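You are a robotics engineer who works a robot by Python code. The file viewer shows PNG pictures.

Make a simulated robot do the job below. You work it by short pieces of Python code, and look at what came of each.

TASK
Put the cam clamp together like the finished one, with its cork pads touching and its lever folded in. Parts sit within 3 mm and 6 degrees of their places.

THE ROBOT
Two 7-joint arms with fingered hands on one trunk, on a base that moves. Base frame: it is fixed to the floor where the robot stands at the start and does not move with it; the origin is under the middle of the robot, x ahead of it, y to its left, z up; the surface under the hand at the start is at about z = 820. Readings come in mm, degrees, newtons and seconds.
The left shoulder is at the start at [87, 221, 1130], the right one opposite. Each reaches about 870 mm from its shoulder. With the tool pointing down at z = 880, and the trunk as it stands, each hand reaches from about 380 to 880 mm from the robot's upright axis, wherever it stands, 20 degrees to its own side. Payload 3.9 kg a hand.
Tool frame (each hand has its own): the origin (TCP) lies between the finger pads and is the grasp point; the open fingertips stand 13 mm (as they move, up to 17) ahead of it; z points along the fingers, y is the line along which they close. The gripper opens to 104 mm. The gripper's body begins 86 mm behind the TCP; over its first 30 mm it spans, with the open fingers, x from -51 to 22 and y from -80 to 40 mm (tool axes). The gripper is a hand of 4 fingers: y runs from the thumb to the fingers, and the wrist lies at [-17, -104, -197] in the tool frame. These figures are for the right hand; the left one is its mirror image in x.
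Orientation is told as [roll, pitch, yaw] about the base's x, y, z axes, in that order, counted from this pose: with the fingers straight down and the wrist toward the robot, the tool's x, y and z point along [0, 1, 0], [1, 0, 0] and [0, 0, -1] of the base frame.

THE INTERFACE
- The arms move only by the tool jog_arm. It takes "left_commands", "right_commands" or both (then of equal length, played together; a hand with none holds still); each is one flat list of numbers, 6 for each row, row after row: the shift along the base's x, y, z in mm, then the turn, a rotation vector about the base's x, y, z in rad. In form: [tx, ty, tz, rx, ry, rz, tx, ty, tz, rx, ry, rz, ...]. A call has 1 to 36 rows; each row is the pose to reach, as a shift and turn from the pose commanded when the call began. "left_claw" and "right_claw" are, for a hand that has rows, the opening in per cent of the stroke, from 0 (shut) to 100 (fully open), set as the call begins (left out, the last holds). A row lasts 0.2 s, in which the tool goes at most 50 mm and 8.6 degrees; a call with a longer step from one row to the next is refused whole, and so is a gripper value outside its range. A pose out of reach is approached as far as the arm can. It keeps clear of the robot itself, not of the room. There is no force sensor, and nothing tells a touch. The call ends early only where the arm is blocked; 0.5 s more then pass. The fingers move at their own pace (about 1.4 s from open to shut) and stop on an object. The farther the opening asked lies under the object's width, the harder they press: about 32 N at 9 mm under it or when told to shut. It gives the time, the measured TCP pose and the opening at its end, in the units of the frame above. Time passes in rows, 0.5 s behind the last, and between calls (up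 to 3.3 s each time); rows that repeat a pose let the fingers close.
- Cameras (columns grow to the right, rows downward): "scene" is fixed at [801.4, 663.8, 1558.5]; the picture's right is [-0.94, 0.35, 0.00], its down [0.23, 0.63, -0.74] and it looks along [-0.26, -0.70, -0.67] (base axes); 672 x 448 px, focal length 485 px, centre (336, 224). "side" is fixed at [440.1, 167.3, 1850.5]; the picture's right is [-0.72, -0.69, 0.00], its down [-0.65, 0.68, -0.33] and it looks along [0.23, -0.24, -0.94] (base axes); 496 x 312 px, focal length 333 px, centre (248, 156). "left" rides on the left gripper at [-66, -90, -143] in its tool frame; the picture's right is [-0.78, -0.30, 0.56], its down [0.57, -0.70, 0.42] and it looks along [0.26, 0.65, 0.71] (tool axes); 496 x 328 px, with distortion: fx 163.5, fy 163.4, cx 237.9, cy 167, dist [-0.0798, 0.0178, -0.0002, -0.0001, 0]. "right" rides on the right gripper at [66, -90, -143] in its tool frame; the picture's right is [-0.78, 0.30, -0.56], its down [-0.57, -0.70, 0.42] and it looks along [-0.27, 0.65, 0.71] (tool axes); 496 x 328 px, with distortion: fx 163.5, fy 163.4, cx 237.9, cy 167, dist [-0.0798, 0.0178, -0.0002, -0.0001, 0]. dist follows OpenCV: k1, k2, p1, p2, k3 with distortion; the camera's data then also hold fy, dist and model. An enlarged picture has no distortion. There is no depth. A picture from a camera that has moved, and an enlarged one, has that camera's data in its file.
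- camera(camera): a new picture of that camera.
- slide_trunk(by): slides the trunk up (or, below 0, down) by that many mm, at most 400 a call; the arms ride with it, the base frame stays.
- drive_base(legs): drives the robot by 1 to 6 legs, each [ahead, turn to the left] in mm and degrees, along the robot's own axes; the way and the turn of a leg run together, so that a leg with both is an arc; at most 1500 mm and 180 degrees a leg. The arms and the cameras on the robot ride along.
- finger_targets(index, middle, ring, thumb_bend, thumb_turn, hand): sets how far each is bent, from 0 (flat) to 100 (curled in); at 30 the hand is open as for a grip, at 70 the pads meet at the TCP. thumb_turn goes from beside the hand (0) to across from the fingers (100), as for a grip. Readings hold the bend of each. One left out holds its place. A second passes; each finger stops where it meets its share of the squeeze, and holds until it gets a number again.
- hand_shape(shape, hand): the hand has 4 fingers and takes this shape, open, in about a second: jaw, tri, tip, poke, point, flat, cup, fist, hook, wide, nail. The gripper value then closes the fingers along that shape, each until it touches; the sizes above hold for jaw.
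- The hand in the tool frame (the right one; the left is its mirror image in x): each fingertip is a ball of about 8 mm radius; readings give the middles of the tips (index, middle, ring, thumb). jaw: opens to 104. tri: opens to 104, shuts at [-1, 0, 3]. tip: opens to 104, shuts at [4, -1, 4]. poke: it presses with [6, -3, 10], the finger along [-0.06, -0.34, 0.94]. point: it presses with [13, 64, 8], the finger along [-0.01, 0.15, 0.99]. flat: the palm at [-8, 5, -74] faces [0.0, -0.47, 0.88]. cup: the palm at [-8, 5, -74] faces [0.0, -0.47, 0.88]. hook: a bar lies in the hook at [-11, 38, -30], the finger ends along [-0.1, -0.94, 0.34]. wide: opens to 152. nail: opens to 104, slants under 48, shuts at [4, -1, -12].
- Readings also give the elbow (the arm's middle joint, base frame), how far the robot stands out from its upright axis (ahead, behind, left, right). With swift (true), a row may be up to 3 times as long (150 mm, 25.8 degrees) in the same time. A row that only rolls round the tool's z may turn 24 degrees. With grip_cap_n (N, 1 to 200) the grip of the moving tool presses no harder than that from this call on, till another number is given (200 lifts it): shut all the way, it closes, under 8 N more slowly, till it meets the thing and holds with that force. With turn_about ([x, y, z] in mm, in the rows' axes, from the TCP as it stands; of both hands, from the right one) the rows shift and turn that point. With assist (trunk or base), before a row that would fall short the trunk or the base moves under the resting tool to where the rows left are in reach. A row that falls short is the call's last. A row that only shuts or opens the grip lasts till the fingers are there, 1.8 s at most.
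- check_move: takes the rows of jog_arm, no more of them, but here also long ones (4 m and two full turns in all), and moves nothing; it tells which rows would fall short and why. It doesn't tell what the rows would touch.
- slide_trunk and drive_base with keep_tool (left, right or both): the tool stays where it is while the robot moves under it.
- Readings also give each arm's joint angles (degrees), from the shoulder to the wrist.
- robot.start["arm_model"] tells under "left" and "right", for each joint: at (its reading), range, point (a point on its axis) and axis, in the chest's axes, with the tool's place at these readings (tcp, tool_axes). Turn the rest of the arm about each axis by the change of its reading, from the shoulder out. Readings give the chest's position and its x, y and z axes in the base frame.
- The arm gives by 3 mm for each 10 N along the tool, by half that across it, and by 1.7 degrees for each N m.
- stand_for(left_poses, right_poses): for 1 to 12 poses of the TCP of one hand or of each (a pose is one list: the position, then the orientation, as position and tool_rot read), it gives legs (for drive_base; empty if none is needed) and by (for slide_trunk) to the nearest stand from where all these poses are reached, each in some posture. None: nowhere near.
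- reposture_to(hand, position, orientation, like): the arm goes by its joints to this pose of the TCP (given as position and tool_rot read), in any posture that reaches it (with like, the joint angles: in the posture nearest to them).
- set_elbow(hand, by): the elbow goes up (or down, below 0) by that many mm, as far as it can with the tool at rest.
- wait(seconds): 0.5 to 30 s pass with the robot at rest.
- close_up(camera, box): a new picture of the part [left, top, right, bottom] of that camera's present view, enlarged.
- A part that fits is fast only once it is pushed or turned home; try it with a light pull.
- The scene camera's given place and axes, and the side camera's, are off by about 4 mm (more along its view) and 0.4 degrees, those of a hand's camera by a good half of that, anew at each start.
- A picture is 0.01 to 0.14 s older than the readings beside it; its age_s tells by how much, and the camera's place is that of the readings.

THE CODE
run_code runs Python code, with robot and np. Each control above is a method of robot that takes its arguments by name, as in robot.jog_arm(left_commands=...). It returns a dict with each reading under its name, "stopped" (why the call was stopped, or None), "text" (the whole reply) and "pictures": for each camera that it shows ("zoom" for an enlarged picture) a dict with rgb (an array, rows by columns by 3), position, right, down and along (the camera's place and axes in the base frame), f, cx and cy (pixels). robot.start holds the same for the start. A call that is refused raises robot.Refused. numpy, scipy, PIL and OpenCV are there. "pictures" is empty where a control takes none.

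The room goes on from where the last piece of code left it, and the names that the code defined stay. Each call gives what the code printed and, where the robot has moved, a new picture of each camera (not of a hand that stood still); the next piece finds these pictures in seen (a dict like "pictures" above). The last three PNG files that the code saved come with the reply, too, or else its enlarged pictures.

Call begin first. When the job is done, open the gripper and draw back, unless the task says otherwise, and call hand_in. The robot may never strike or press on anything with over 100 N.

Request:
begin()

```text
The code runs in /workdir/runs/start0.
clock: 0.0
left_position: [558.5, 183.4, 1082.2]
left_tool_rot: [-0.1, 0.0, 0.0]
left_grip_width: 103.8
left_shape: jaw
left_bend: [30.0, 30.0, 30.0, 30.0, 98.0]
left_fingertips: [[-11.2, 58.7, 2.7], [10.6, 59.9, 4.2], [35.0, 60.1, -0.2], [-0.1, -59.4, 0.7]]
left_joint angles: [53.5, 60.5, -25.1, 124.0, 59.6, -101.3, 56.6]
left_elbow: [280.0, 430.8, 1081.2]
right_position: [548.7, -260.6, 1156.9]
right_tool_rot: [0.0, 0.0, 0.0]
right_grip_width: 103.7
right_shape: jaw
right_bend: [30.0, 30.0, 30.0, 30.0, 98.0]
right_fingertips: [[12.0, 59.4, 3.5], [-11.0, 59.4, 4.4], [-35.8, 59.7, -0.5], [-0.7, -60.4, 0.9]]
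right_joint angles: [55.7, 72.4, -15.5, 118.7, 73.7, -101.4, 47.7]
right_elbow: [243.5, -464.8, 1130.7]
trunk travel left (down, up): [-575.0, 365.0]
robot x, y, heading: [1.7, 0.3, -0.1]
stands out: [636.0, 235.0, 510.0, 543.0]
chest position: [0.4, 1.0, 1121.3]
chest axes: [[1.0, 0.0, -0.0002], [0.0, 1.0, 0.0], [0.0002, 0.0, 1.0]]
at 0 s; pictures: scene, right, left, side
```

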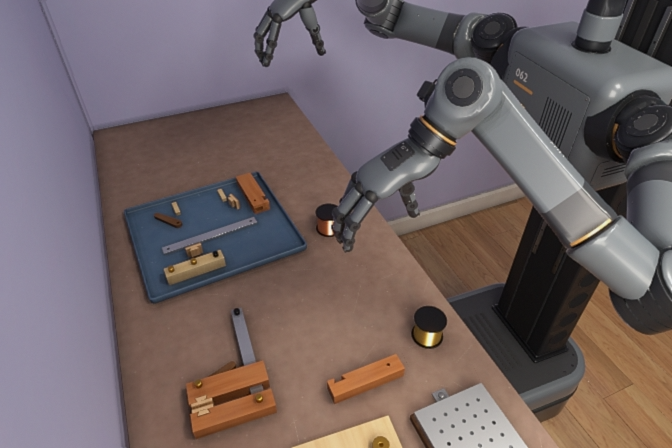

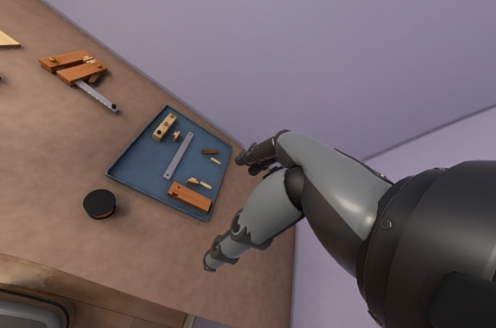

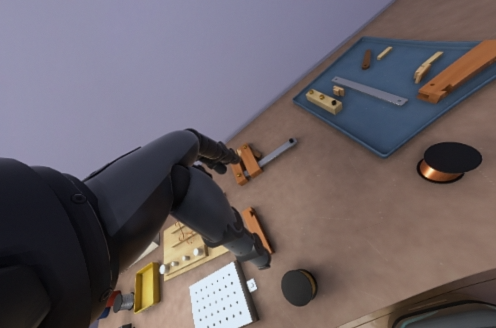

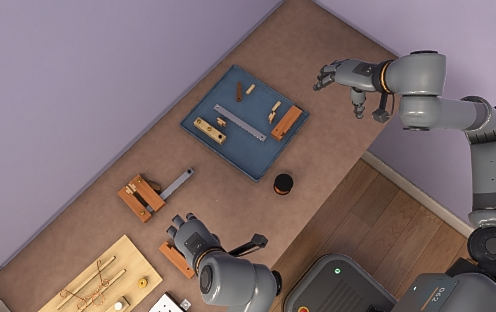

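```python
from PIL import Image
def save(p,name):
    Image.fromarray(np.asarray(p['rgb']).astype(np.uint8)).save(name)
r=robot.close_up(camera='scene',box=[115,160,315,310]); z1=r['pictures']['zoom']; save(z1,'a.png')
print(z1['rgb'].shape,{k:v for k,v in z1.items() if k!='rgb'})
r=robot.close_up(camera='scene',box=[170,295,330,445]); z2=r['pictures']['zoom']; save(z2,'b.png')
r=robot.close_up(camera='scene',box=[310,330,430,420]); z3=r['pictures']['zoom']; save(z3,'c.png')
print(robot.start['arm_model'])
print(robot.start.keys())
```

```text
(448, 672, 3) {'position': array([ 801.4,  663.8, 1558.5]), 'right': array([-0.9376,  0.3477,  0.    ]), 'down': array([ 0.2325,  0.6269, -0.7436]), 'along': array([-0.2586, -0.6972, -0.6686]), 'f': 1449.7, 'cx': 697.4, 'cy': 191.1, 'age_s': 0.097}
{'left': {'at': [53.49, 60.47, -25.12, 123.99, 59.62, -101.31, 56.58], 'range': [[-66.0, 170.0], [-23.0, 147.0], [-147.0, 147.0], [2.0, 144.0], [-164.0, 164.0], [-115.0, 115.0], [-172.0, 172.0]], 'point': [[69.8, 153.6, 0.1], [86.3, 220.6, 8.0], [137.1, 288.5, -10.3], [278.5, 433.3, -39.9], [340.0, 355.8, 14.7], [453.7, 200.0, 157.3], [486.8, 200.0, 113.4]], 'axis': [[0.0001, -0.9553, -0.2955], [0.5948, -0.2375, 0.768], [-0.5852, -0.7829, 0.2111], [0.2465, -0.4198, -0.8735], [-0.3133, 0.8184, -0.4817], [-0.6664, -0.5508, -0.5024], [-0.602, 0.0, 0.7985]], 'slides': [False, False, False, False, False, False, False], 'tcp': [558.2, 183.2, -39.2], 'tool_axes': [[0.0, 1.0, -0.0001], [1.0, 0.0, 0.0002], [0.0002, -0.0001, -1.0]]}, 'right': {'at': [55.68, 72.37, -15.49, 118.74, 73.72, -101.39, 47.68], 'range': [[-66.0, 170.0], [-23.0, 147.0], [-147.0, 147.0], [2.0, 144.0], [-164.0, 164.0], [-115.0, 115.0], [-172.0, 172.0]], 'point': [[69.8, -153.5, 0.1], [86.8, -220.4, 8.6], [127.7, -296.7, 3.0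], [244.7, -464.4, 7.7], [311.9, -403.4, 75.1], [442.9, -276.9, 231.1], [476.0, -276.9, 187.1]], 'axis': [[-0.0001, -0.9553, 0.2955], [-0.5637, -0.2441, -0.7891], [0.4716, -0.8794, -0.0649], [-0.5029, -0.3287, 0.7994], [0.4084, 0.7248, 0.5549], [0.5903, -0.6734, 0.4451], [0.6019, -0.0002, -0.7985]], 'slides': [False, False, False, False, False, False, False], 'tcp': [547.4, -260.1, 34.5], 'tool_axes': [[0.0003, 1.0, 0.0], [1.0, -0.0003, 0.0002], [0.0002, 0.0, -1.0]]}}
dict_keys(['stopped', 'text', 'clock', 'left_position', 'left_tool_rot', 'left_grip_width', 'left_shape', 'left_bend', 'left_fingertips', 'left_joint angles', 'left_elbow', 'right_position', 'right_tool_rot', 'right_grip_width', 'right_shape', 'right_bend', 'right_fingertips', 'right_joint angles', 'right_elbow', 'trunk travel left (down, up)', 'robot x, y, heading', 'stands out', 'chest position', 'chest axes', 'pictures', 'arm_model'])
at 0 s; pictures: a.png, b.png, c.png
```

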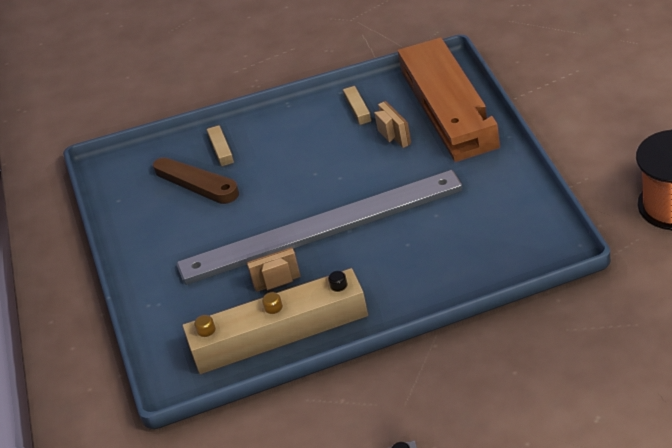

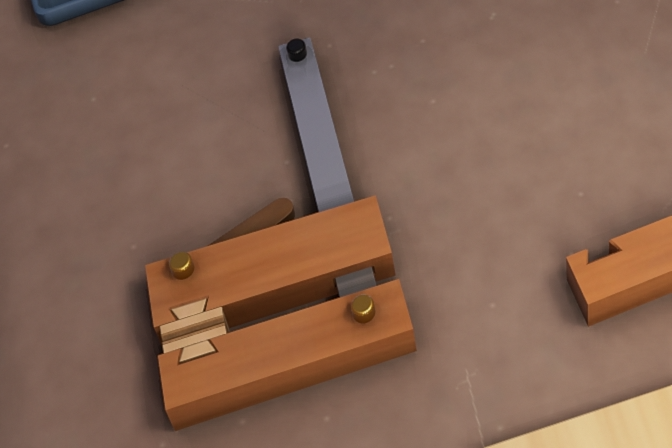

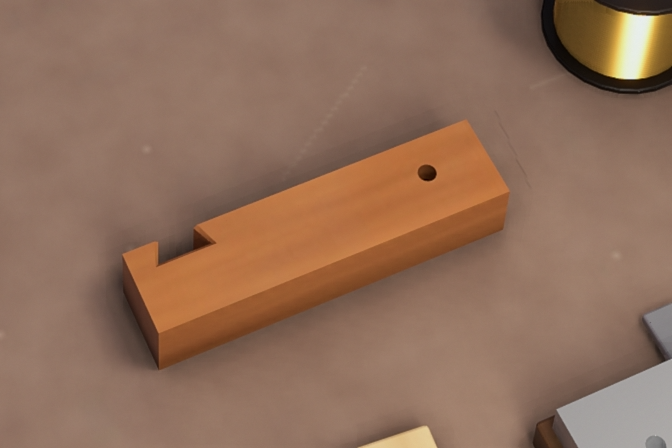

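```python
def zoom(cam,box,name=None):
    r=robot.close_up(camera=cam,box=[float(b) for b in box]); z=r['pictures']['zoom']
    if name: save(z,name)
    return z
zA=zoom('scene',[200,165,290,225],'a.png')
zB=zoom('scene',[150,235,240,295],'b.png')
zC=zoom('scene',[180,355,290,440],'c.png')
```

```text
at 0 s; pictures: a.png, b.png, c.png
```

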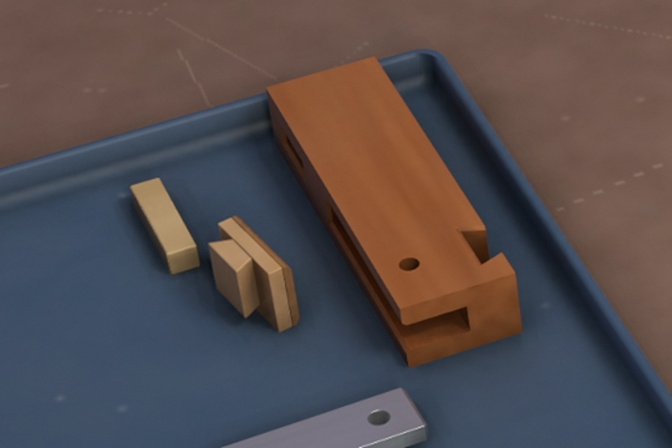

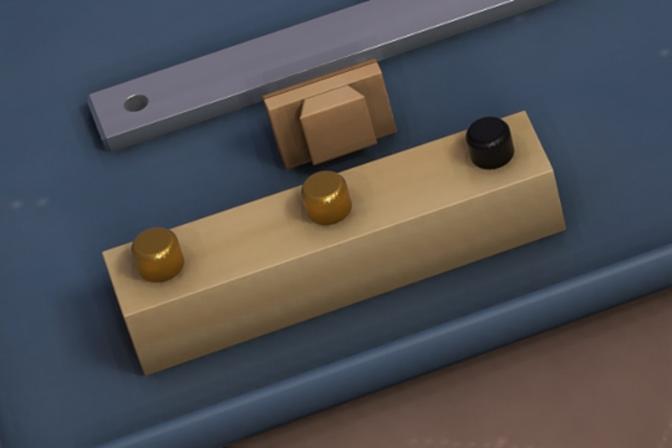

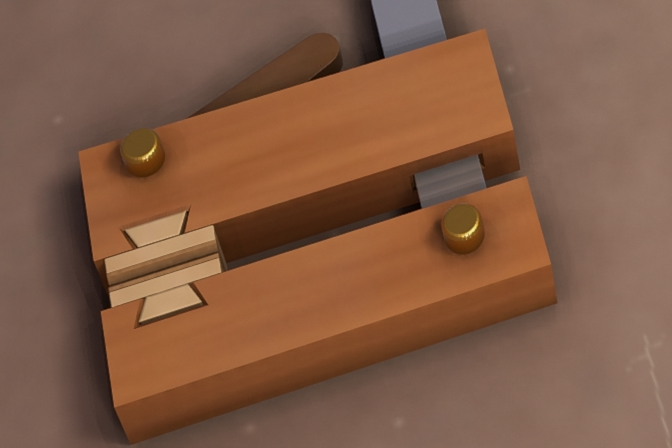

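```python
sA=zoom('side',[175,60,315,185],'a.png')
sB=zoom('side',[110,160,200,230],'b.png')
sC=zoom('right',[100,100,240,225],'c.png')
```

```text
at 0 s; pictures: a.png, b.png, c.png
```

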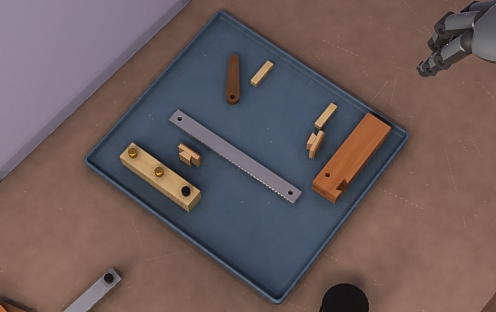

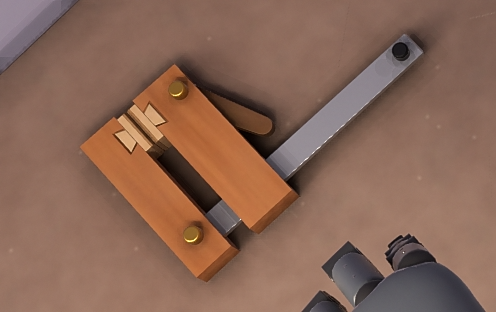

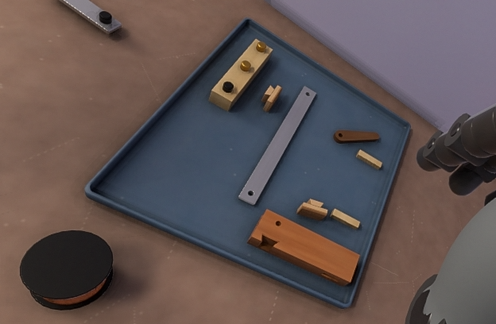

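```python
import cv2
from scipy.spatial.transform import Rotation as Rot
np.set_printoptions(precision=1,suppress=True,linewidth=150)
def ray(p,u,v):
    if 'dist' in p and p['dist'] is not None and np.any(np.array(p['dist'])!=0):
        K=np.array([[p['f'],0,p['cx']],[0,p.get('fy',p['f']),p['cy']],[0,0,1.]])
        x,y=cv2.undistortPointsIter(np.array([[[u,v]]],float),K,np.array(p['dist'],float),None,None,(3,100,1e-9))[0,0]
    else:
        x=(u-p['cx'])/p['f']; y=(v-p['cy'])/p['f']
    d=x*np.array(p['right'])+y*np.array(p['down'])+np.array(p['along'])
    return np.array(p['position'],float),d/np.linalg.norm(d)
def onz(p,u,v,z):
    o,d=ray(p,u,v); return o+d*(z-o[2])/d[2]
def proj(p,P):
    P=np.atleast_2d(np.array(P,float))-np.array(p['position'])
    x=P@np.array(p['right']);y=P@np.array(p['down']);z=P@np.array(p['along'])
    x=x/z;y=y/z
    if 'dist' in p and p['dist'] is not None and np.any(np.array(p['dist'])!=0):
        k1,k2,p1,p2,k3=p['dist']; r2=x*x+y*y; c=1+k1*r2+k2*r2*r2+k3*r2**3
        x,y=x*c+2*p1*x*y+p2*(r2+2*x*x), y*c+p1*(r2+2*y*y)+2*p2*x*y
        return np.stack([x*p['f']+p['cx'],y*p.get('fy',p['f'])+p['cy']],1)
    return np.stack([x*p['f']+p['cx'],y*p['f']+p['cy']],1)
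def tri(*obs):
    A=np.zeros((3,3));b=np.zeros(3);rs=[]
    for p,u,v in obs:
        o,d=ray(p,u,v);M=np.eye(3)-np.outer(d,d);A+=M;b+=M@o;rs.append((o,d))
    X=np.linalg.solve(A,b)
    return X,[round(float(np.linalg.norm(np.cross(X-o,d))),1) for o,d in rs]
print('slide jaw hole',tri((zA,409,264),(sA,327,175),(sC,277,223)))
print('bar hole1',tri((zA,378,417),(sA,290,193),(sC,250,193)))
print('bar hole2',tri((zB,135,102),(sA,179,119),(sC,307,93)))
print('lever hole',tri((z1,225,187),(sA,232,97),(sC,340,136)))
print('pin1',tri((zB,155,242),(sA,132,151),(sC,262,44)))
print('pin2',tri((zB,324,185),(sA,159,171),(sC,246,63)))
print('pin3',tri((zB,488,132),(sA,186,190),(sC,228,85)))
print('fin pinA',tri((zC,140,143),(sB,177,88)))
print('fin pinB',tri((zC,462,219),(sB,191,233)))
print('fin pinC',tri((z2,296,46),(sB,400,50),(sC,105,15)))
for nm,uv in dict(a=(123,255),b=(467,121),c=(509,191),d=(159,333),h=(427,173)).items():
    print(nm,onz(z3,*uv,844))
print(onz(z3,159,368,820),onz(z3,503,229,820))
```

```text
slide jaw hole (array([ 674.2, -217.8,  847.1]), [1.6, 4.6, 5.4])
bar hole1 (array([ 696.8, -171.9,  828.8]), [1.6, 4.4, 5.0])
bar hole2 (array([ 882.4, -147. ,  827.7]), [1.5, 4.0, 3.9])
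lever hole (array([ 852.6, -222.3,  828.5]), [2.4, 4.8, 5.0])
pin1 (array([881. , -62.3, 855.3]), [1.8, 4.4, 3.1])
pin2 (array([835.4, -67.1, 855.6]), [1.2, 3.6, 3.0])
pin3 (array([790.5, -72.3, 854.9]), [1.1, 4.2, 3.9])
fin pinA (array([869.1, 204.1, 854.3]), [3.2, 3.2])
fin pinB (array([784. , 262.9, 856.3]), [3.6, 3.6])
fin pinC (array([780.4,  76.6, 842.3]), [1.5, 4.3, 3.0])
a [670.8 270.6 844. ]
b [544.1 264.1 844. ]
c [542.6 293.2 844. ]
d [669.2 300.2 844. ]
h [565.3 277.6 844. ]
[668.9 299.4 820. ] [542.3 293.1 820. ]
at 0 s; pictures: none, as the robot has not moved
```

```python
import time
R0=np.array([[0,1,0],[1,0,0],[0,0,-1.]]).T
def RPY(r,p,y): return Rot.from_euler('xyz',[r,p,y],degrees=True).as_matrix()@R0
def toRPY(R): return Rot.from_matrix(R@R0.T).as_euler('xyz',degrees=True)
ST=dict(robot.start)
def upd(r):
    global ST
    for k,v in r.items(): ST[k]=v
    if r.get('stopped'): print('STOPPED:',r['stopped'])
    return r
def pose(h): return np.array(ST[h+'_position'],float),RPY(*ST[h+'_tool_rot'])
def rows_to(h,P=None,R=None,step=40,astep=7,n=None):
    p,Rm=pose(h)
    d=np.zeros(3) if P is None else np.array(P,float)-p
    rv=np.zeros(3) if R is None else Rot.from_matrix(R@Rm.T).as_rotvec()
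    if n is None: n=int(max(1,np.ceil(np.linalg.norm(d)/step),np.ceil(np.degrees(np.linalg.norm(rv))/astep)))
    return [list(np.r_[d,rv]*(i+1)/n) for i in range(n)]
def flat(rows): return [float(x) for r in rows for x in r]
def show(h):
    print(h,'pos',ST[h+'_position'],'rot',ST[h+'_tool_rot'],'w',ST[h+'_grip_width'],'bend',ST[h+'_bend'],'J',ST[h+'_joint angles'],'t',ST['clock'])
def jog(h,rows,claw=None,**kw):
    a={h+'_commands':flat(rows)}
    if claw is not None: a[h+'_claw']=float(claw)
    return upd(robot.jog_arm(**a,**kw))
def goto(h,P=None,R=None,step=40,astep=7,claw=None,hold=0,quiet=False,**kw):
    rows=rows_to(h,P,R,step,astep)
    assert len(rows)+hold<=36,len(rows)
    r=jog(h,rows+[rows[-1]]*hold,claw,**kw)
    if not quiet: show(h)
    return r
def check(h,P=None,R=None):
    r=robot.check_move(**{h+'_commands':flat(rows_to(h,P,R))}); print(r['text'])
print({k:v for k,v in robot.start['pictures']['left'].items() if k!='rgb'})
print({k:v for k,v in sC.items() if k!='rgb'})
check('left',[680,300,960],RPY(0,0,0))
check('right',[680,-220,960],RPY(0,0,0))
```

```text
{'position': array([ 468.7,  117.3, 1227.6]), 'right': array([-0.3, -0.8, -0.6]), 'down': array([-0.7,  0.6, -0.4]), 'along': array([ 0.6,  0.3, -0.7]), 'f': 163.5, 'cx': 237.9, 'cy': 167.0, 'fy': 163.4, 'dist': array([-0.1,  0. , -0. , -0. ,  0. ]), 'model': 'radial', 'age_s': 0.096}
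{'position': array([ 457.7, -193.8, 1299.7]), 'right': array([ 0.3, -0.8,  0.6]), 'down': array([-0.7, -0.6, -0.4]), 'along': array([ 0.6, -0.3, -0.7]), 'f': 398.3, 'cx': 424.2, 'cy': 173.7, 'age_s': 0.095}
every row is in reach
left fingertips at the last pose, as now bent (base frame): [[739.0, 288.0, 958.0], [740.0, 311.0, 957.0], [740.0, 335.0, 961.0], [620.0, 300.0, 960.0]]
every row is in reach
right fingertips at the last pose, as now bent (base frame): [[738.0, -208.0, 957.0], [739.0, -231.0, 956.0], [738.0, -255.0, 960.0], [619.0, -220.0, 959.0]]
at 0 s; pictures: scene, side
```

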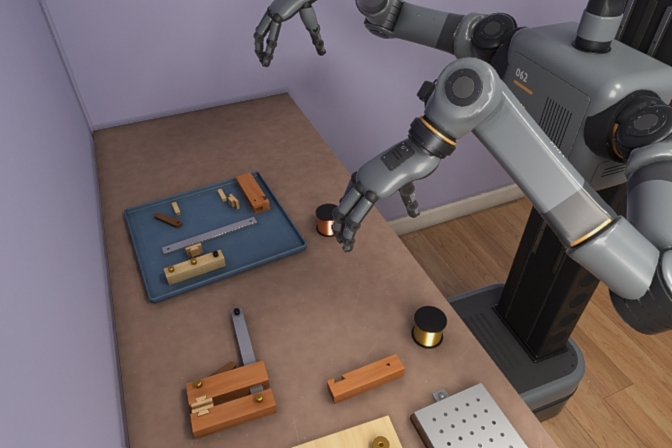

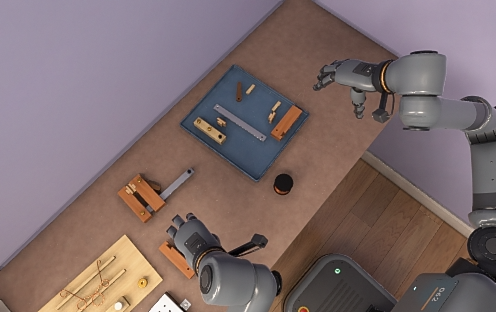

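```python
np.set_printoptions(precision=2,suppress=True,linewidth=150)
r=goto('left',[740,290,925],RPY(0,0,0))
r=goto('right',[690,-250,925],RPY(0,0,0))
```

```text
left pos [739.4, 290.9, 926.7] rot [-0.1, 0.1, 0.0] w 103.8 bend [30.0, 30.0, 30.0, 30.0, 98.0] J [53.1, 49.6, -36.9, 78.9, 49.4, -69.7, 30.6] t 2.0
right pos [689.9, -248.5, 923.9] rot [0.0, 0.0, 0.0] w 104.0 bend [30.0, 30.0, 30.0, 30.0, 98.0] J [47.7, 54.0, -38.0, 95.5, 46.9, -73.6, 41.6] t 4.0
at 4 s; pictures: scene, right, left, side
```

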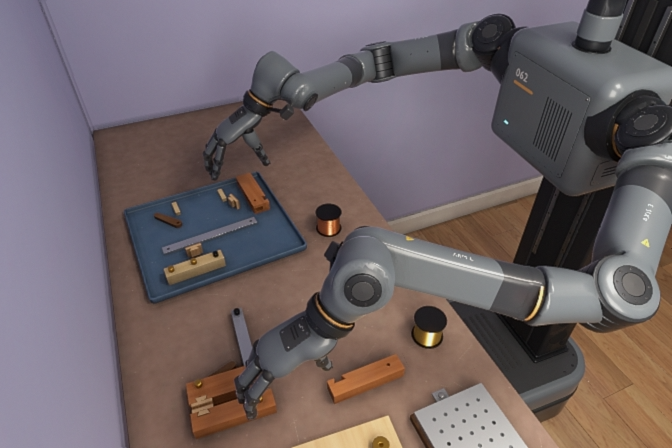

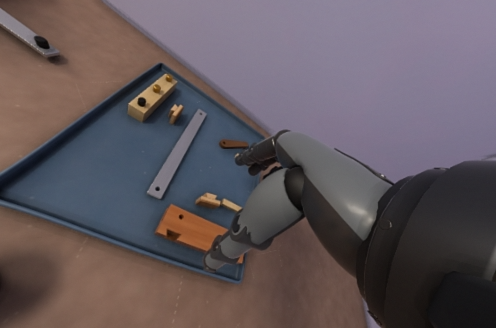

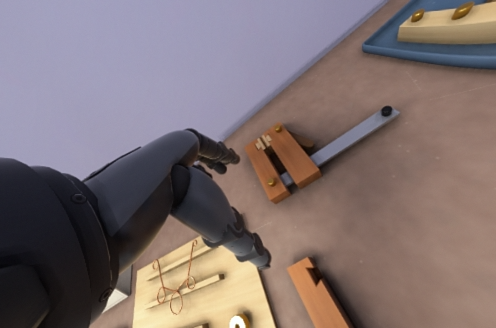

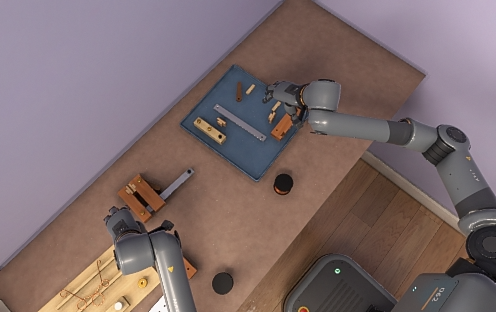

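```python
SZ={'left':(496,328),'right':(496,328),'scene':(672,448),'side':(496,312)}
LAST={}
def cam(c):
    r=robot.camera(camera=c); upd({k:v for k,v in r.items() if k!='pictures'}); p=r['pictures'][c]; p['cam']=c; p['st']=dict(ST); LAST[c]=p; return p
def zoomat(c,P,k=6,p=None):
    if p is None: p=cam(c)
    W,H=SZ[c]; u,v=proj(p,P)[0]; w=W/k/2;h=H/k/2
    u=min(max(u,w),W-w);v=min(max(v,h),H-h)
    z=zoom(c,[u-w,v-h,u+w,v+h]); z['cam']=c; z['st']=dict(ST); return z
def virt(zs,P,half,size=(800,600),up=(0,0,1)):
    """virtual upright pinhole view centred on P, half = half width in mm at P"""
    if isinstance(zs,dict): zs=[zs]
    z=zs[0]
    o=np.array(z['position']);a=np.array(P,float)-o;D=np.linalg.norm(a);a/=D
    rt=np.cross(a,up);rt/=np.linalg.norm(rt);dn=np.cross(a,rt)
    f=size[0]/2*D/half;cx=(size[0]-1)/2;cy=(size[1]-1)/2
    uu,vv=np.meshgrid(np.arange(size[0]),np.arange(size[1]))
    X=o+100*(a+((uu-cx)/f)[...,None]*rt+((vv-cy)/f)[...,None]*dn)
    out=np.zeros((size[1],size[0],3),np.uint8)
    for z in zs:
        uv=proj(z,X.reshape(-1,3)).reshape(size[1],size[0],2).astype(np.float32)
        im=cv2.remap(np.asarray(z['rgb']),uv[...,0],uv[...,1],cv2.INTER_CUBIC)
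        H,W=z['rgb'].shape[:2]
        m=(uv[...,0]>1)&(uv[...,0]<W-2)&(uv[...,1]>1)&(uv[...,1]<H-2)
        out[m]=im[m]
    return dict(rgb=out,position=o,right=rt,down=dn,along=a,f=f,cx=cx,cy=cy,cam=z.get('cam'),st=z.get('st'))
for h in ['left','right']:
    p=cam(h); P,Rm=pose(h)
    print(h,Rm.T@(p['position']-P),Rm.T@p['right']*100,Rm.T@p['along']*100)
    p0=robot.start['pictures'][h]; P=np.array(robot.start[h+'_position']);Rm=RPY(*robot.start[h+'_tool_rot'])
    print(h,Rm.T@(p0['position']-P),Rm.T@p0['right']*100,Rm.T@p0['along']*100)
t=time.time()
za=zoomat('left',[825,230,835],4);print(time.time()-t,za['f'],za['rgb'].shape)
v1=virt(za,[825,230,835],85);save(v1,'a.png')
zb=zoomat('right',[680,-250,835],4);v2=virt(zb,[680,-250,835],80);save(v2,'b.png')
zc=zoomat('right',[820,-110,835],5);v3=virt(zc,[820,-110,835],85);save(v3,'c.png')
```

```text
left [ -68.65  -89.4  -144.98] [-77.48 -29.6   55.86] [26.65 64.82 71.32]
left [ -66.35  -89.8  -145.28] [-77.43 -29.62  55.92] [26.64 64.89 71.26]
right [  67.   -91.2 -144.1] [-77.63  29.7  -55.59] [-26.55  64.58  71.59]
right [  66.8  -91.  -142.8] [-77.63  29.55 -55.68] [-26.51  64.83  71.37]
1.5844497680664062 622.9 (324, 496, 3)
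at 4 s; pictures: a.png, b.png, c.png
```

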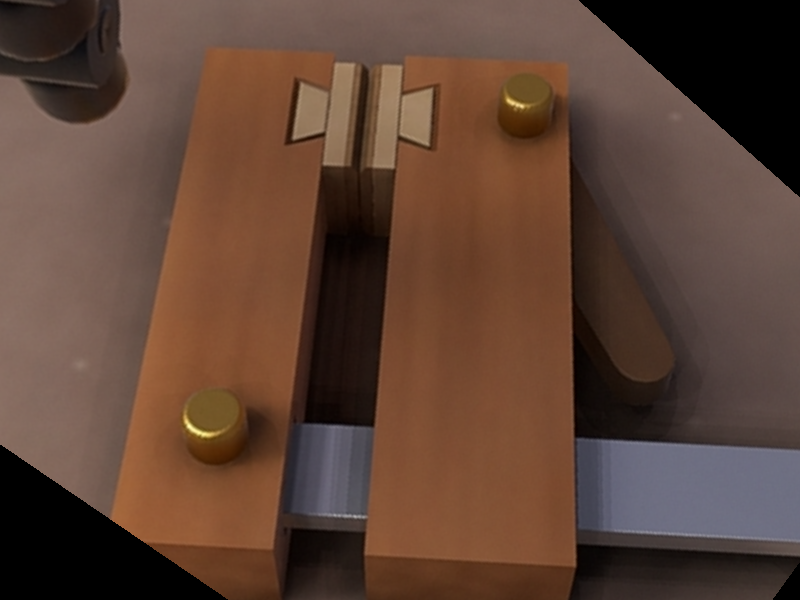

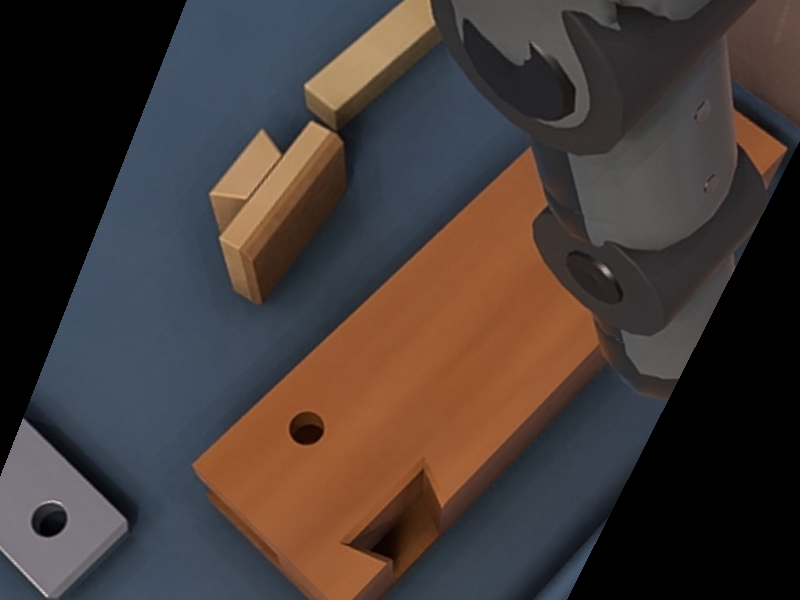

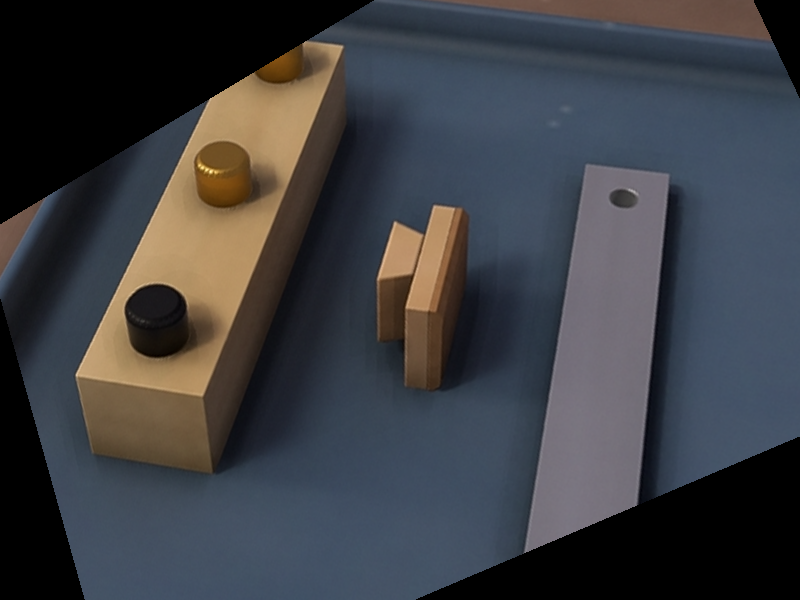

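```python
for h in ['left','right']:
    p0=robot.start['pictures'][h];p=LAST[h]
    print(h,p['position']-p0['position'], np.array(ST[h+'_position'])-robot.start[h+'_position'])
    print(repr(p['position']),p['right']*1000,p['down']*1000,p['along']*1000)
    print(p0['right']*1000,p0['down']*1000,p0['along']*1000)
print(np.array([740,290,925])-robot.start['left_position'],np.array([690,-250,925])-robot.start['right_position'])
print(za['position'],za['along']*1000)
print(robot.camera(camera='left')['text'])
print(robot.wait(seconds=0.5)['text'])
p=cam('left');print(p['position'],p['along']*1000)
```

```text
left [ 181.3  105.3 -155.7] [ 180.9  107.6 -155.4]
array([ 650. ,  222.6, 1071.9]) [-296.  -775.8 -557.2] [-701.5  572.5 -424.3] [ 648.2  265.3 -713.7]
[-296.2 -775.3 -557.8] [-700.9  573.2 -424.6] [ 648.9  265.2 -713.1]
right [ 141.    12.3 -231.7] [ 141.2   12.1 -233. ]
array([ 598.7, -181.5, 1068. ]) [ 297.  -776.3  555.9] [-703.4 -571.7 -422.4] [ 645.8 -265.5 -715.9]
[ 295.5 -776.3  556.8] [-701.7 -571.8 -424.9] [ 648.3 -265.1 -713.7]
[ 181.5  106.6 -157.2] [ 141.3   10.6 -231.9]
[ 650.   222.6 1071.9] [ 648.2  265.3 -713.7]
taken
clock: 4.5
left_position: [739.8, 290.9, 926.6]
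left_tool_rot: [-0.1, 0.0, 0.0]
left_grip_width: 103.8
left_shape: jaw
left_bend: [30.0, 30.0, 30.0, 30.0, 98.0]
left_fingertips: [[-11.2, 58.7, 2.7], [10.6, 59.9, 4.2], [35.0, 60.1, -0.2], [-0.1, -59.4, 0.7]]
left_joint angles: [53.1, 49.6, -36.9, 79.0, 49.3, -69.7, 30.7]
left_elbow: [304.1, 391.8, 1046.3]
right_position: [690.1, -248.5, 923.8]
right_tool_rot: [0.0, 0.0, 0.0]
right_grip_width: 104.0
right_shape: jaw
right_bend: [30.0, 30.0, 30.0, 30.0, 98.0]
right_fingertips: [[12.0, 59.4, 3.5], [-11.0, 59.4, 4.4], [-35.3, 60.2, 0.0], [-0.7, -60.4, 0.9]]
right_joint angles: [47.7, 54.1, -38.0, 95.5, 46.9, -73.6, 41.6]
right_elbow: [280.6, -416.2, 1035.8]
trunk travel left (down, up): [-575.0, 365.0]
robot x, y, heading: [1.7, 0.3, -0.1]
stands out: [817.0, 235.0, 472.0, 495.0]
chest position: [0.1, 0.3, 1121.8]
chest axes: [[1.0, 0.0, 0.0], [0.0, 1.0, 0.0], [0.0, 0.0, 1.0]]
[ 650.4  222.5 1071.7] [ 647.9  265.1 -714. ]
at 5 s; pictures: scene, side
```

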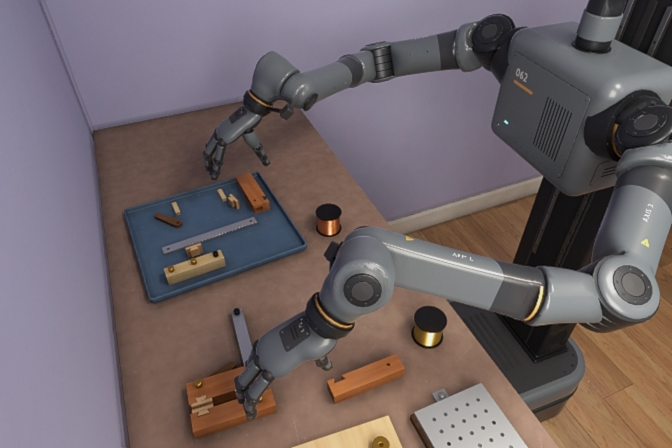

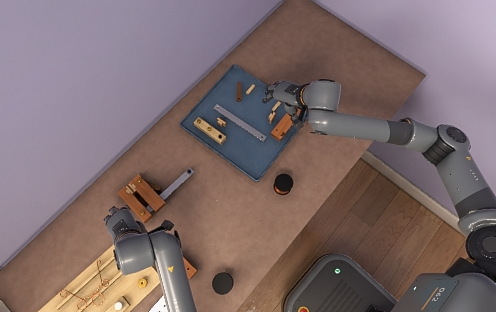

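```python
CMD={'left':[np.array([740.,290,925.5]),RPY(0,0,0)],'right':[np.array([690.,-249.5,924.5]),RPY(0,0,0)]}
LOG=[]
def resync(h): CMD[h]=list(pose(h))
def rows_to(h,P=None,R=None,step=40,astep=7,n=None):
    p,Rm=CMD[h]
    d=np.zeros(3) if P is None else np.array(P,float)-p
    rv=np.zeros(3) if R is None else Rot.from_matrix(R@Rm.T).as_rotvec()
    if n is None: n=int(max(1,np.ceil(np.linalg.norm(d)/step),np.ceil(np.degrees(np.linalg.norm(rv))/astep)))
    return [list(np.r_[d,rv]*(i+1)/n) for i in range(n)]
def after(h,row,r):
    p,Rm=CMD[h]
    CMD[h]=[p+np.array(row[:3]),Rot.from_rotvec(row[3:]).as_matrix()@Rm]
    P,Rr=pose(h)
    e=P-CMD[h][0];ea=np.degrees(Rot.from_matrix(Rr@CMD[h][1].T).as_rotvec())
    LOG.append((h,CMD[h][0].copy(),CMD[h][1].copy(),P,Rr))
    if r.get('stopped') or np.linalg.norm(e)>5 or np.linalg.norm(ea)>2:
        print('!! deviation',h,e,ea); print(r['text'][:400])
def jog(h,rows,claw=None,**kw):
    a={h+'_commands':flat(rows)}
    if claw is not None: a[h+'_claw']=float(claw)
    r=upd(robot.jog_arm(**a,**kw)); after(h,rows[-1],r); return r
def show(h):
    P,Rr=pose(h)
    print(h,'cmd',CMD[h][0],toRPY(CMD[h][1]),'err',P-CMD[h][0],np.degrees(Rot.from_matrix(Rr@CMD[h][1].T).as_rotvec()),'w',ST[h+'_grip_width'],'J',np.round(ST[h+'_joint angles']).astype(int),'t',ST['clock'])
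print('spools',tri((robot.start['pictures']['scene'],328,211),(robot.start['pictures']['side'],284,181)),tri((seen['scene'],430,319),(seen['side'],222,283)))
check('left',[700,140,900],RPY(0,0,35))
check('left',[540,230,900],RPY(0,0,35))
```

```text
spools (array([541.03, -96.64, 875.17]), [3.1, 3.1]) (array([472.16, 236.11, 874.64]), [2.8, 2.8])
every row is in reach
left fingertips at the last pose, as now bent (base frame): [[755.0, 164.0, 897.0], [743.0, 183.0, 896.0], [729.0, 203.0, 900.0], [651.0, 105.0, 899.0]]
every row is in reach
left fingertips at the last pose, as now bent (base frame): [[595.0, 254.0, 897.0], [583.0, 273.0, 896.0], [569.0, 293.0, 900.0], [491.0, 195.0, 899.0]]
at 5 s; pictures: scene, side
```

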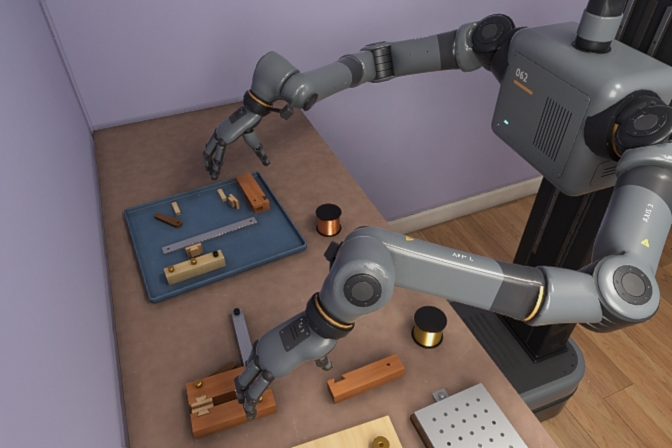

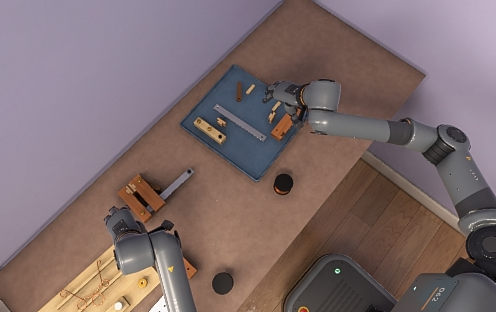

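```python
VIEWS={}
def view(c,pts,k=5,name=None):
    p=cam(c); zs=[zoomat(c,P,k,p) for P in pts]
    v=dict(cam=c,full=p,zs=zs,cmd=[x.copy() for x in CMD[c]] if c in CMD else None,st=dict(ST))
    if name: VIEWS[name]=v
    return v
FIN=[[825,230,835],[780,110,835]];FJ=[[575,282,835],[640,282,835]];PB=[[835,-67,840]];SJ=[[670,-230,835],[680,-300,835]];BAR=[[700,-172,828],[880,-147,828]]
view('left',FIN+[[640,282,835]]+PB,4,'L1')
view('right',PB+SJ[:1]+BAR+[[780,110,835]],4,'R1')
goto('left',[600,430,1000],RPY(0,0,-30))
goto('right',[760,20,915],RPY(0,0,75))
v=view('right',FIN+FJ,5,'R2')
save(virt([v['full']]+v['zs'],[825,220,835],85),'a.png')
save(virt([v['full']]+v['zs'],[605,280,835],85),'b.png')
```

```text
left cmd [ 600.  430. 1000.] [  0.   0. -30.] err [ 0.4 -0.7 -0.7] [ 0.06 -0.5  -0.1 ] w 103.8 J [ 30  77  -9  93  91 -74 -15] t 6.2
!! deviation right [ -8.5 -30.2  -0.1] [ 0.12 -0.25 -8.2 ]
clock: 8.8
left_position: [600.2, 429.1, 999.3]
left_tool_rot: [0.2, -0.3, -30.1]
left_grip_width: 103.8
left_shape: jaw
left_bend: [30.0, 30.0, 30.0, 30.0, 98.0]
left_fingertips: [[-11.2, 58.7, 2.7], [10.6, 59.9, 4.2], [35.0, 60.1, -0.2], [-0.1, -59.4, 0.7]]
left_joint angles: [30.2, 77.0, -8.9, 93.2, 90.7, -74.4, -14.9]
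left_elbow: [176.9, 491.4, 1090.9]
right_position: [751.5, -10.2, 914.9]
rig
right cmd [760.  20. 915.] [ 0.  0. 75.] err [ -8.5 -30.2  -0.1] [ 0.12 -0.25 -8.2 ] w 104.0 J [ 87  10 -44  18  88 -68 -50] t 8.8
at 9 s; pictures: scene, right, left, side, a.png, b.png
```

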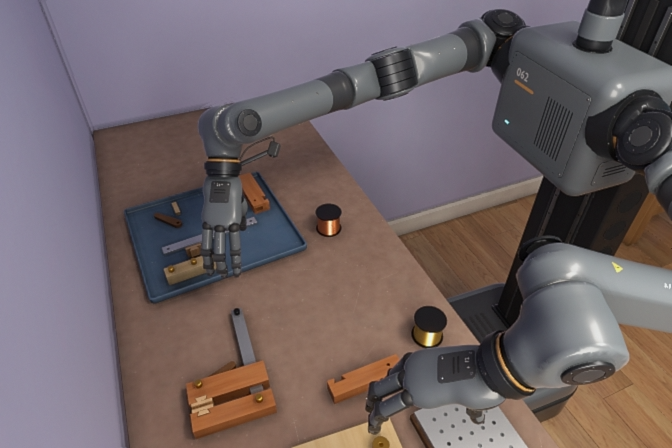

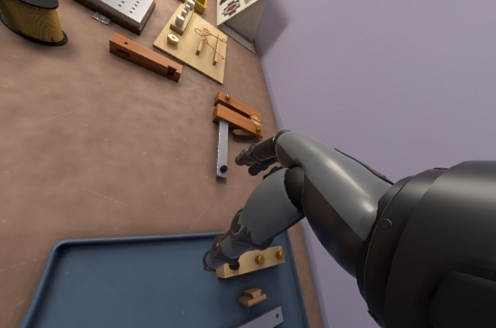

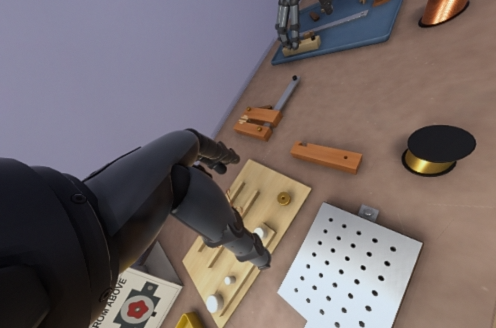

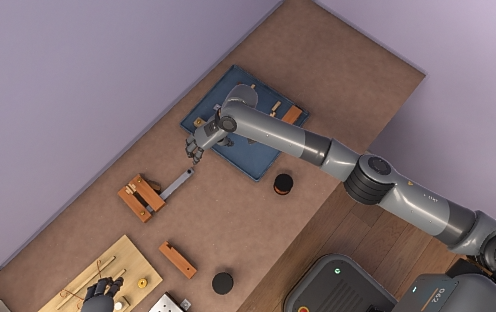

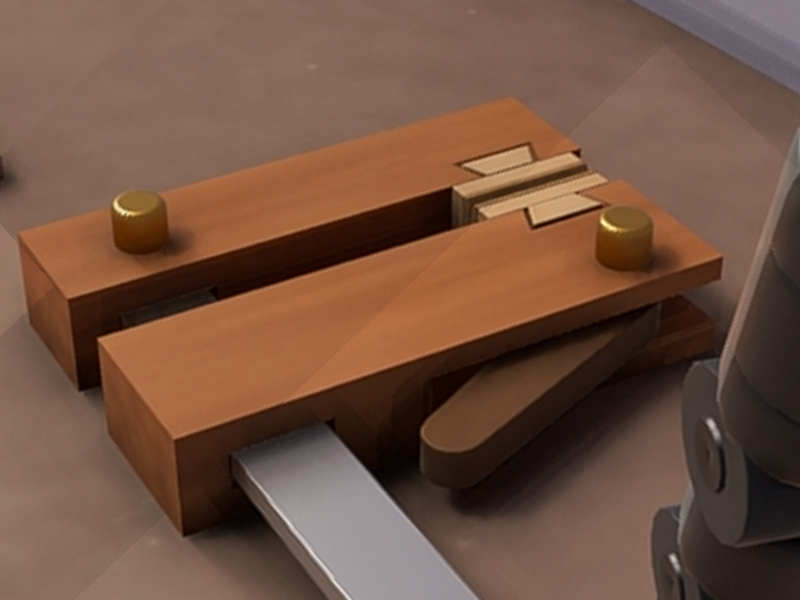

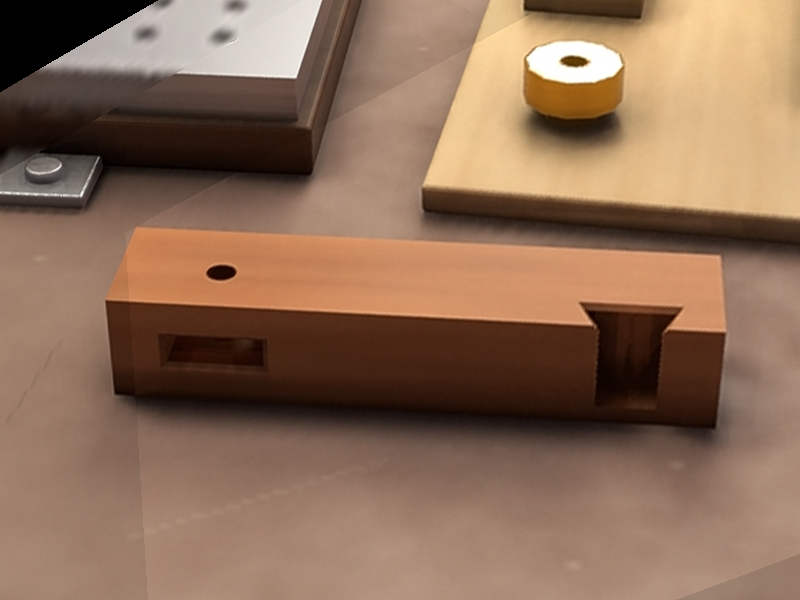

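```python
resync('right'); VIEWS['R2']['cmd']=None
print([k for k in ST.keys()])
goto('right',[590,130,900],RPY(0,0,60))
v=view('right',FIN+FJ,6,'R3')
save(virt([v['full']]+v['zs'],[605,280,835],75),'a.png')
v=view('left',FIN+FJ+PB,6,'L2')
v=view('scene',[[860,230,835],[790,230,835],[780,110,835],[605,282,835],[835,-67,840],[680,-260,835],[720,-172,828],[860,-190,828]],6,'S')
v=view('side',[[825,230,835],[780,110,835],[605,282,835],[835,-67,840],[680,-260,835],[720,-172,828],[860,-190,828]],6,'D')
```

```text
['stopped', 'text', 'clock', 'left_position', 'left_tool_rot', 'left_grip_width', 'left_shape', 'left_bend', 'left_fingertips', 'left_joint angles', 'left_elbow', 'right_position', 'right_tool_rot', 'right_grip_width', 'right_shape', 'right_bend', 'right_fingertips', 'right_joint angles', 'right_elbow', 'trunk travel left (down, up)', 'robot x, y, heading', 'stands out', 'chest position', 'chest axes', 'pictures', 'arm_model', "left joints allow a turn about the tool's z of", "right joints allow a turn about the tool's z of", 'taken', 'right hand out of reach, approached as far as the arm can']
right cmd [590. 130. 900.] [ 0.  0. 60.] err [-1.   0.8  2.1] [-0.21  0.24 -0.3 ] w 104.0 J [ 66  23 -57  90  61 -65  13] t 11.0
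at 11 s; pictures: scene, right, side, a.png
```

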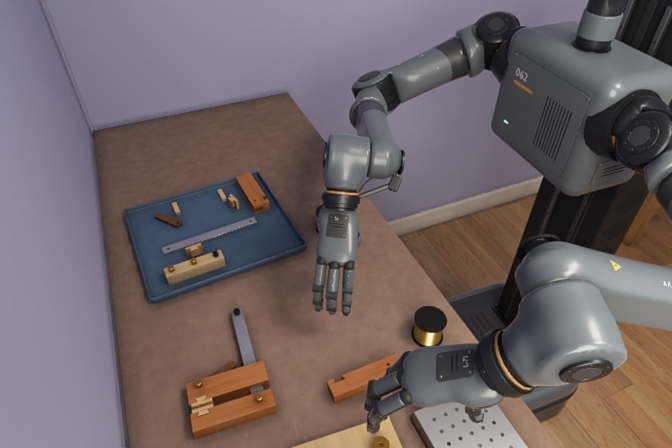

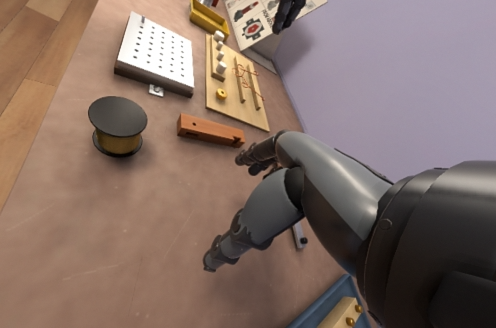

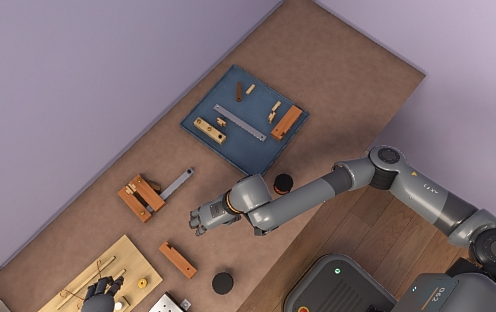

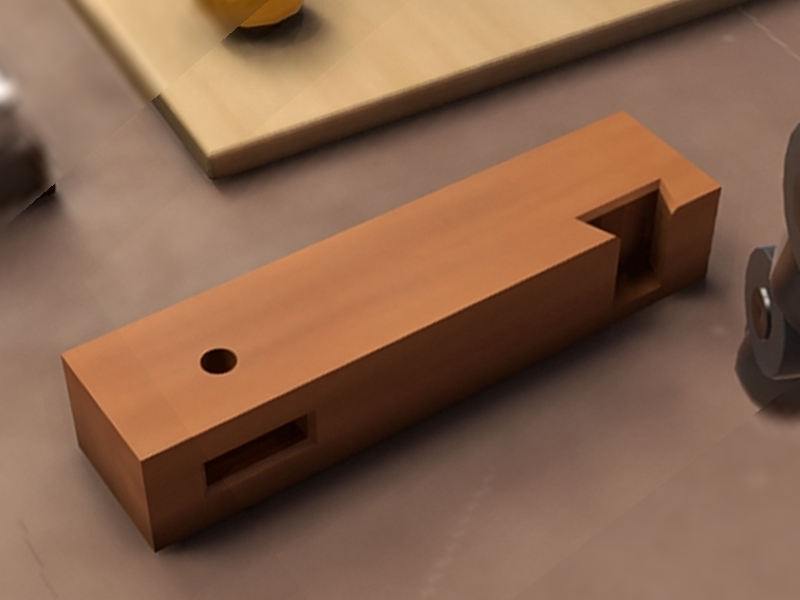

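```python
from scipy.optimize import least_squares
from scipy.ndimage import map_coordinates,gaussian_filter
def rect_from(p,uvs,z):
    P=np.array([onz(p,u,v,z) for u,v in uvs]); print(P[:,:2].round(1).tolist(),[round(np.linalg.norm(P[i]-P[(i+1)%4]),1) for i in range(4)]); return P
a=rect_from(zC,[(101,311),(527,177),(551,265),(114,406)],844)
b=rect_from(zC,[(80,152),(485,30),(513,131),(92,261)],844)
c=rect_from(zA,[(267,89),(375,57),(514,269),(399,309)],846)
d=rect_from(zB,[(103,252),(526,111),(553,164),(125,317)],846)
print(onz(zB,88,94,828),onz(zB,102,136,828),onz(zA,402,389,828),onz(zA,427,424,828),onz(zB,135,102,828),onz(zA,378,417,828))
print('sj hole',onz(zA,409,264,846))
print('finbar',onz(z2,279,46,835),onz(z2,311,38,835),onz(z2,318,211,835),onz(z2,353,201,835))
print('lever',onz(z1,225,187,829),onz(z1,153,163,829))
print('sticks',onz(z1,213,127,830),onz(z1,227,156,830),onz(zA,145,182,830),onz(zA,182,252,830))
print('pads',onz(zB,322,82,842),onz(zA,255,245,842))
```

```text
[[886.0, 249.8], [759.0, 251.7], [759.5, 281.6], [886.4, 279.5]] [np.float64(127.0), np.float64(29.9), np.float64(126.9), np.float64(29.7)]
[[885.0, 196.1], [758.6, 197.7], [759.1, 235.3], [886.4, 233.2]] [np.float64(126.4), np.float64(37.6), np.float64(127.3), np.float64(37.1)]
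[[696.9, -327.4], [659.5, -332.6], [644.1, -207.9], [682.0, -201.4]] [np.float64(37.7), np.float64(125.6), np.float64(38.5), np.float64(126.9)]
[[893.7, -73.5], [778.3, -87.3], [775.1, -64.3], [890.6, -47.7]] [np.float64(116.2), np.float64(23.2), np.float64(116.7), np.float64(26.0)]
[ 893.88 -156.68  828.  ] [ 891.82 -137.95  828.  ] [ 686.85 -185.41  828.  ] [ 683.45 -166.96  828.  ] [ 881.62 -148.68  828.  ] [ 696.65 -175.26  828.  ]
sj hole [ 674.06 -221.68  846.  ]
finbar [788.58  66.86 835.  ] [768.56  67.61 835.  ] [790.82 189.84 835.  ] [770.84 190.42 835.  ]
lever [ 852.04 -225.26  829.  ] [ 900.63 -272.82  829.  ]
sticks [ 852.29 -300.05  830.  ] [ 846.19 -260.21  830.  ] [ 742.25 -313.07  830.  ] [ 737.72 -272.69  830.  ]
pads [ 829.88 -122.99  842.  ] [ 716.59 -252.77  842.  ]
at 11 s; pictures: none, as the robot has not moved
```

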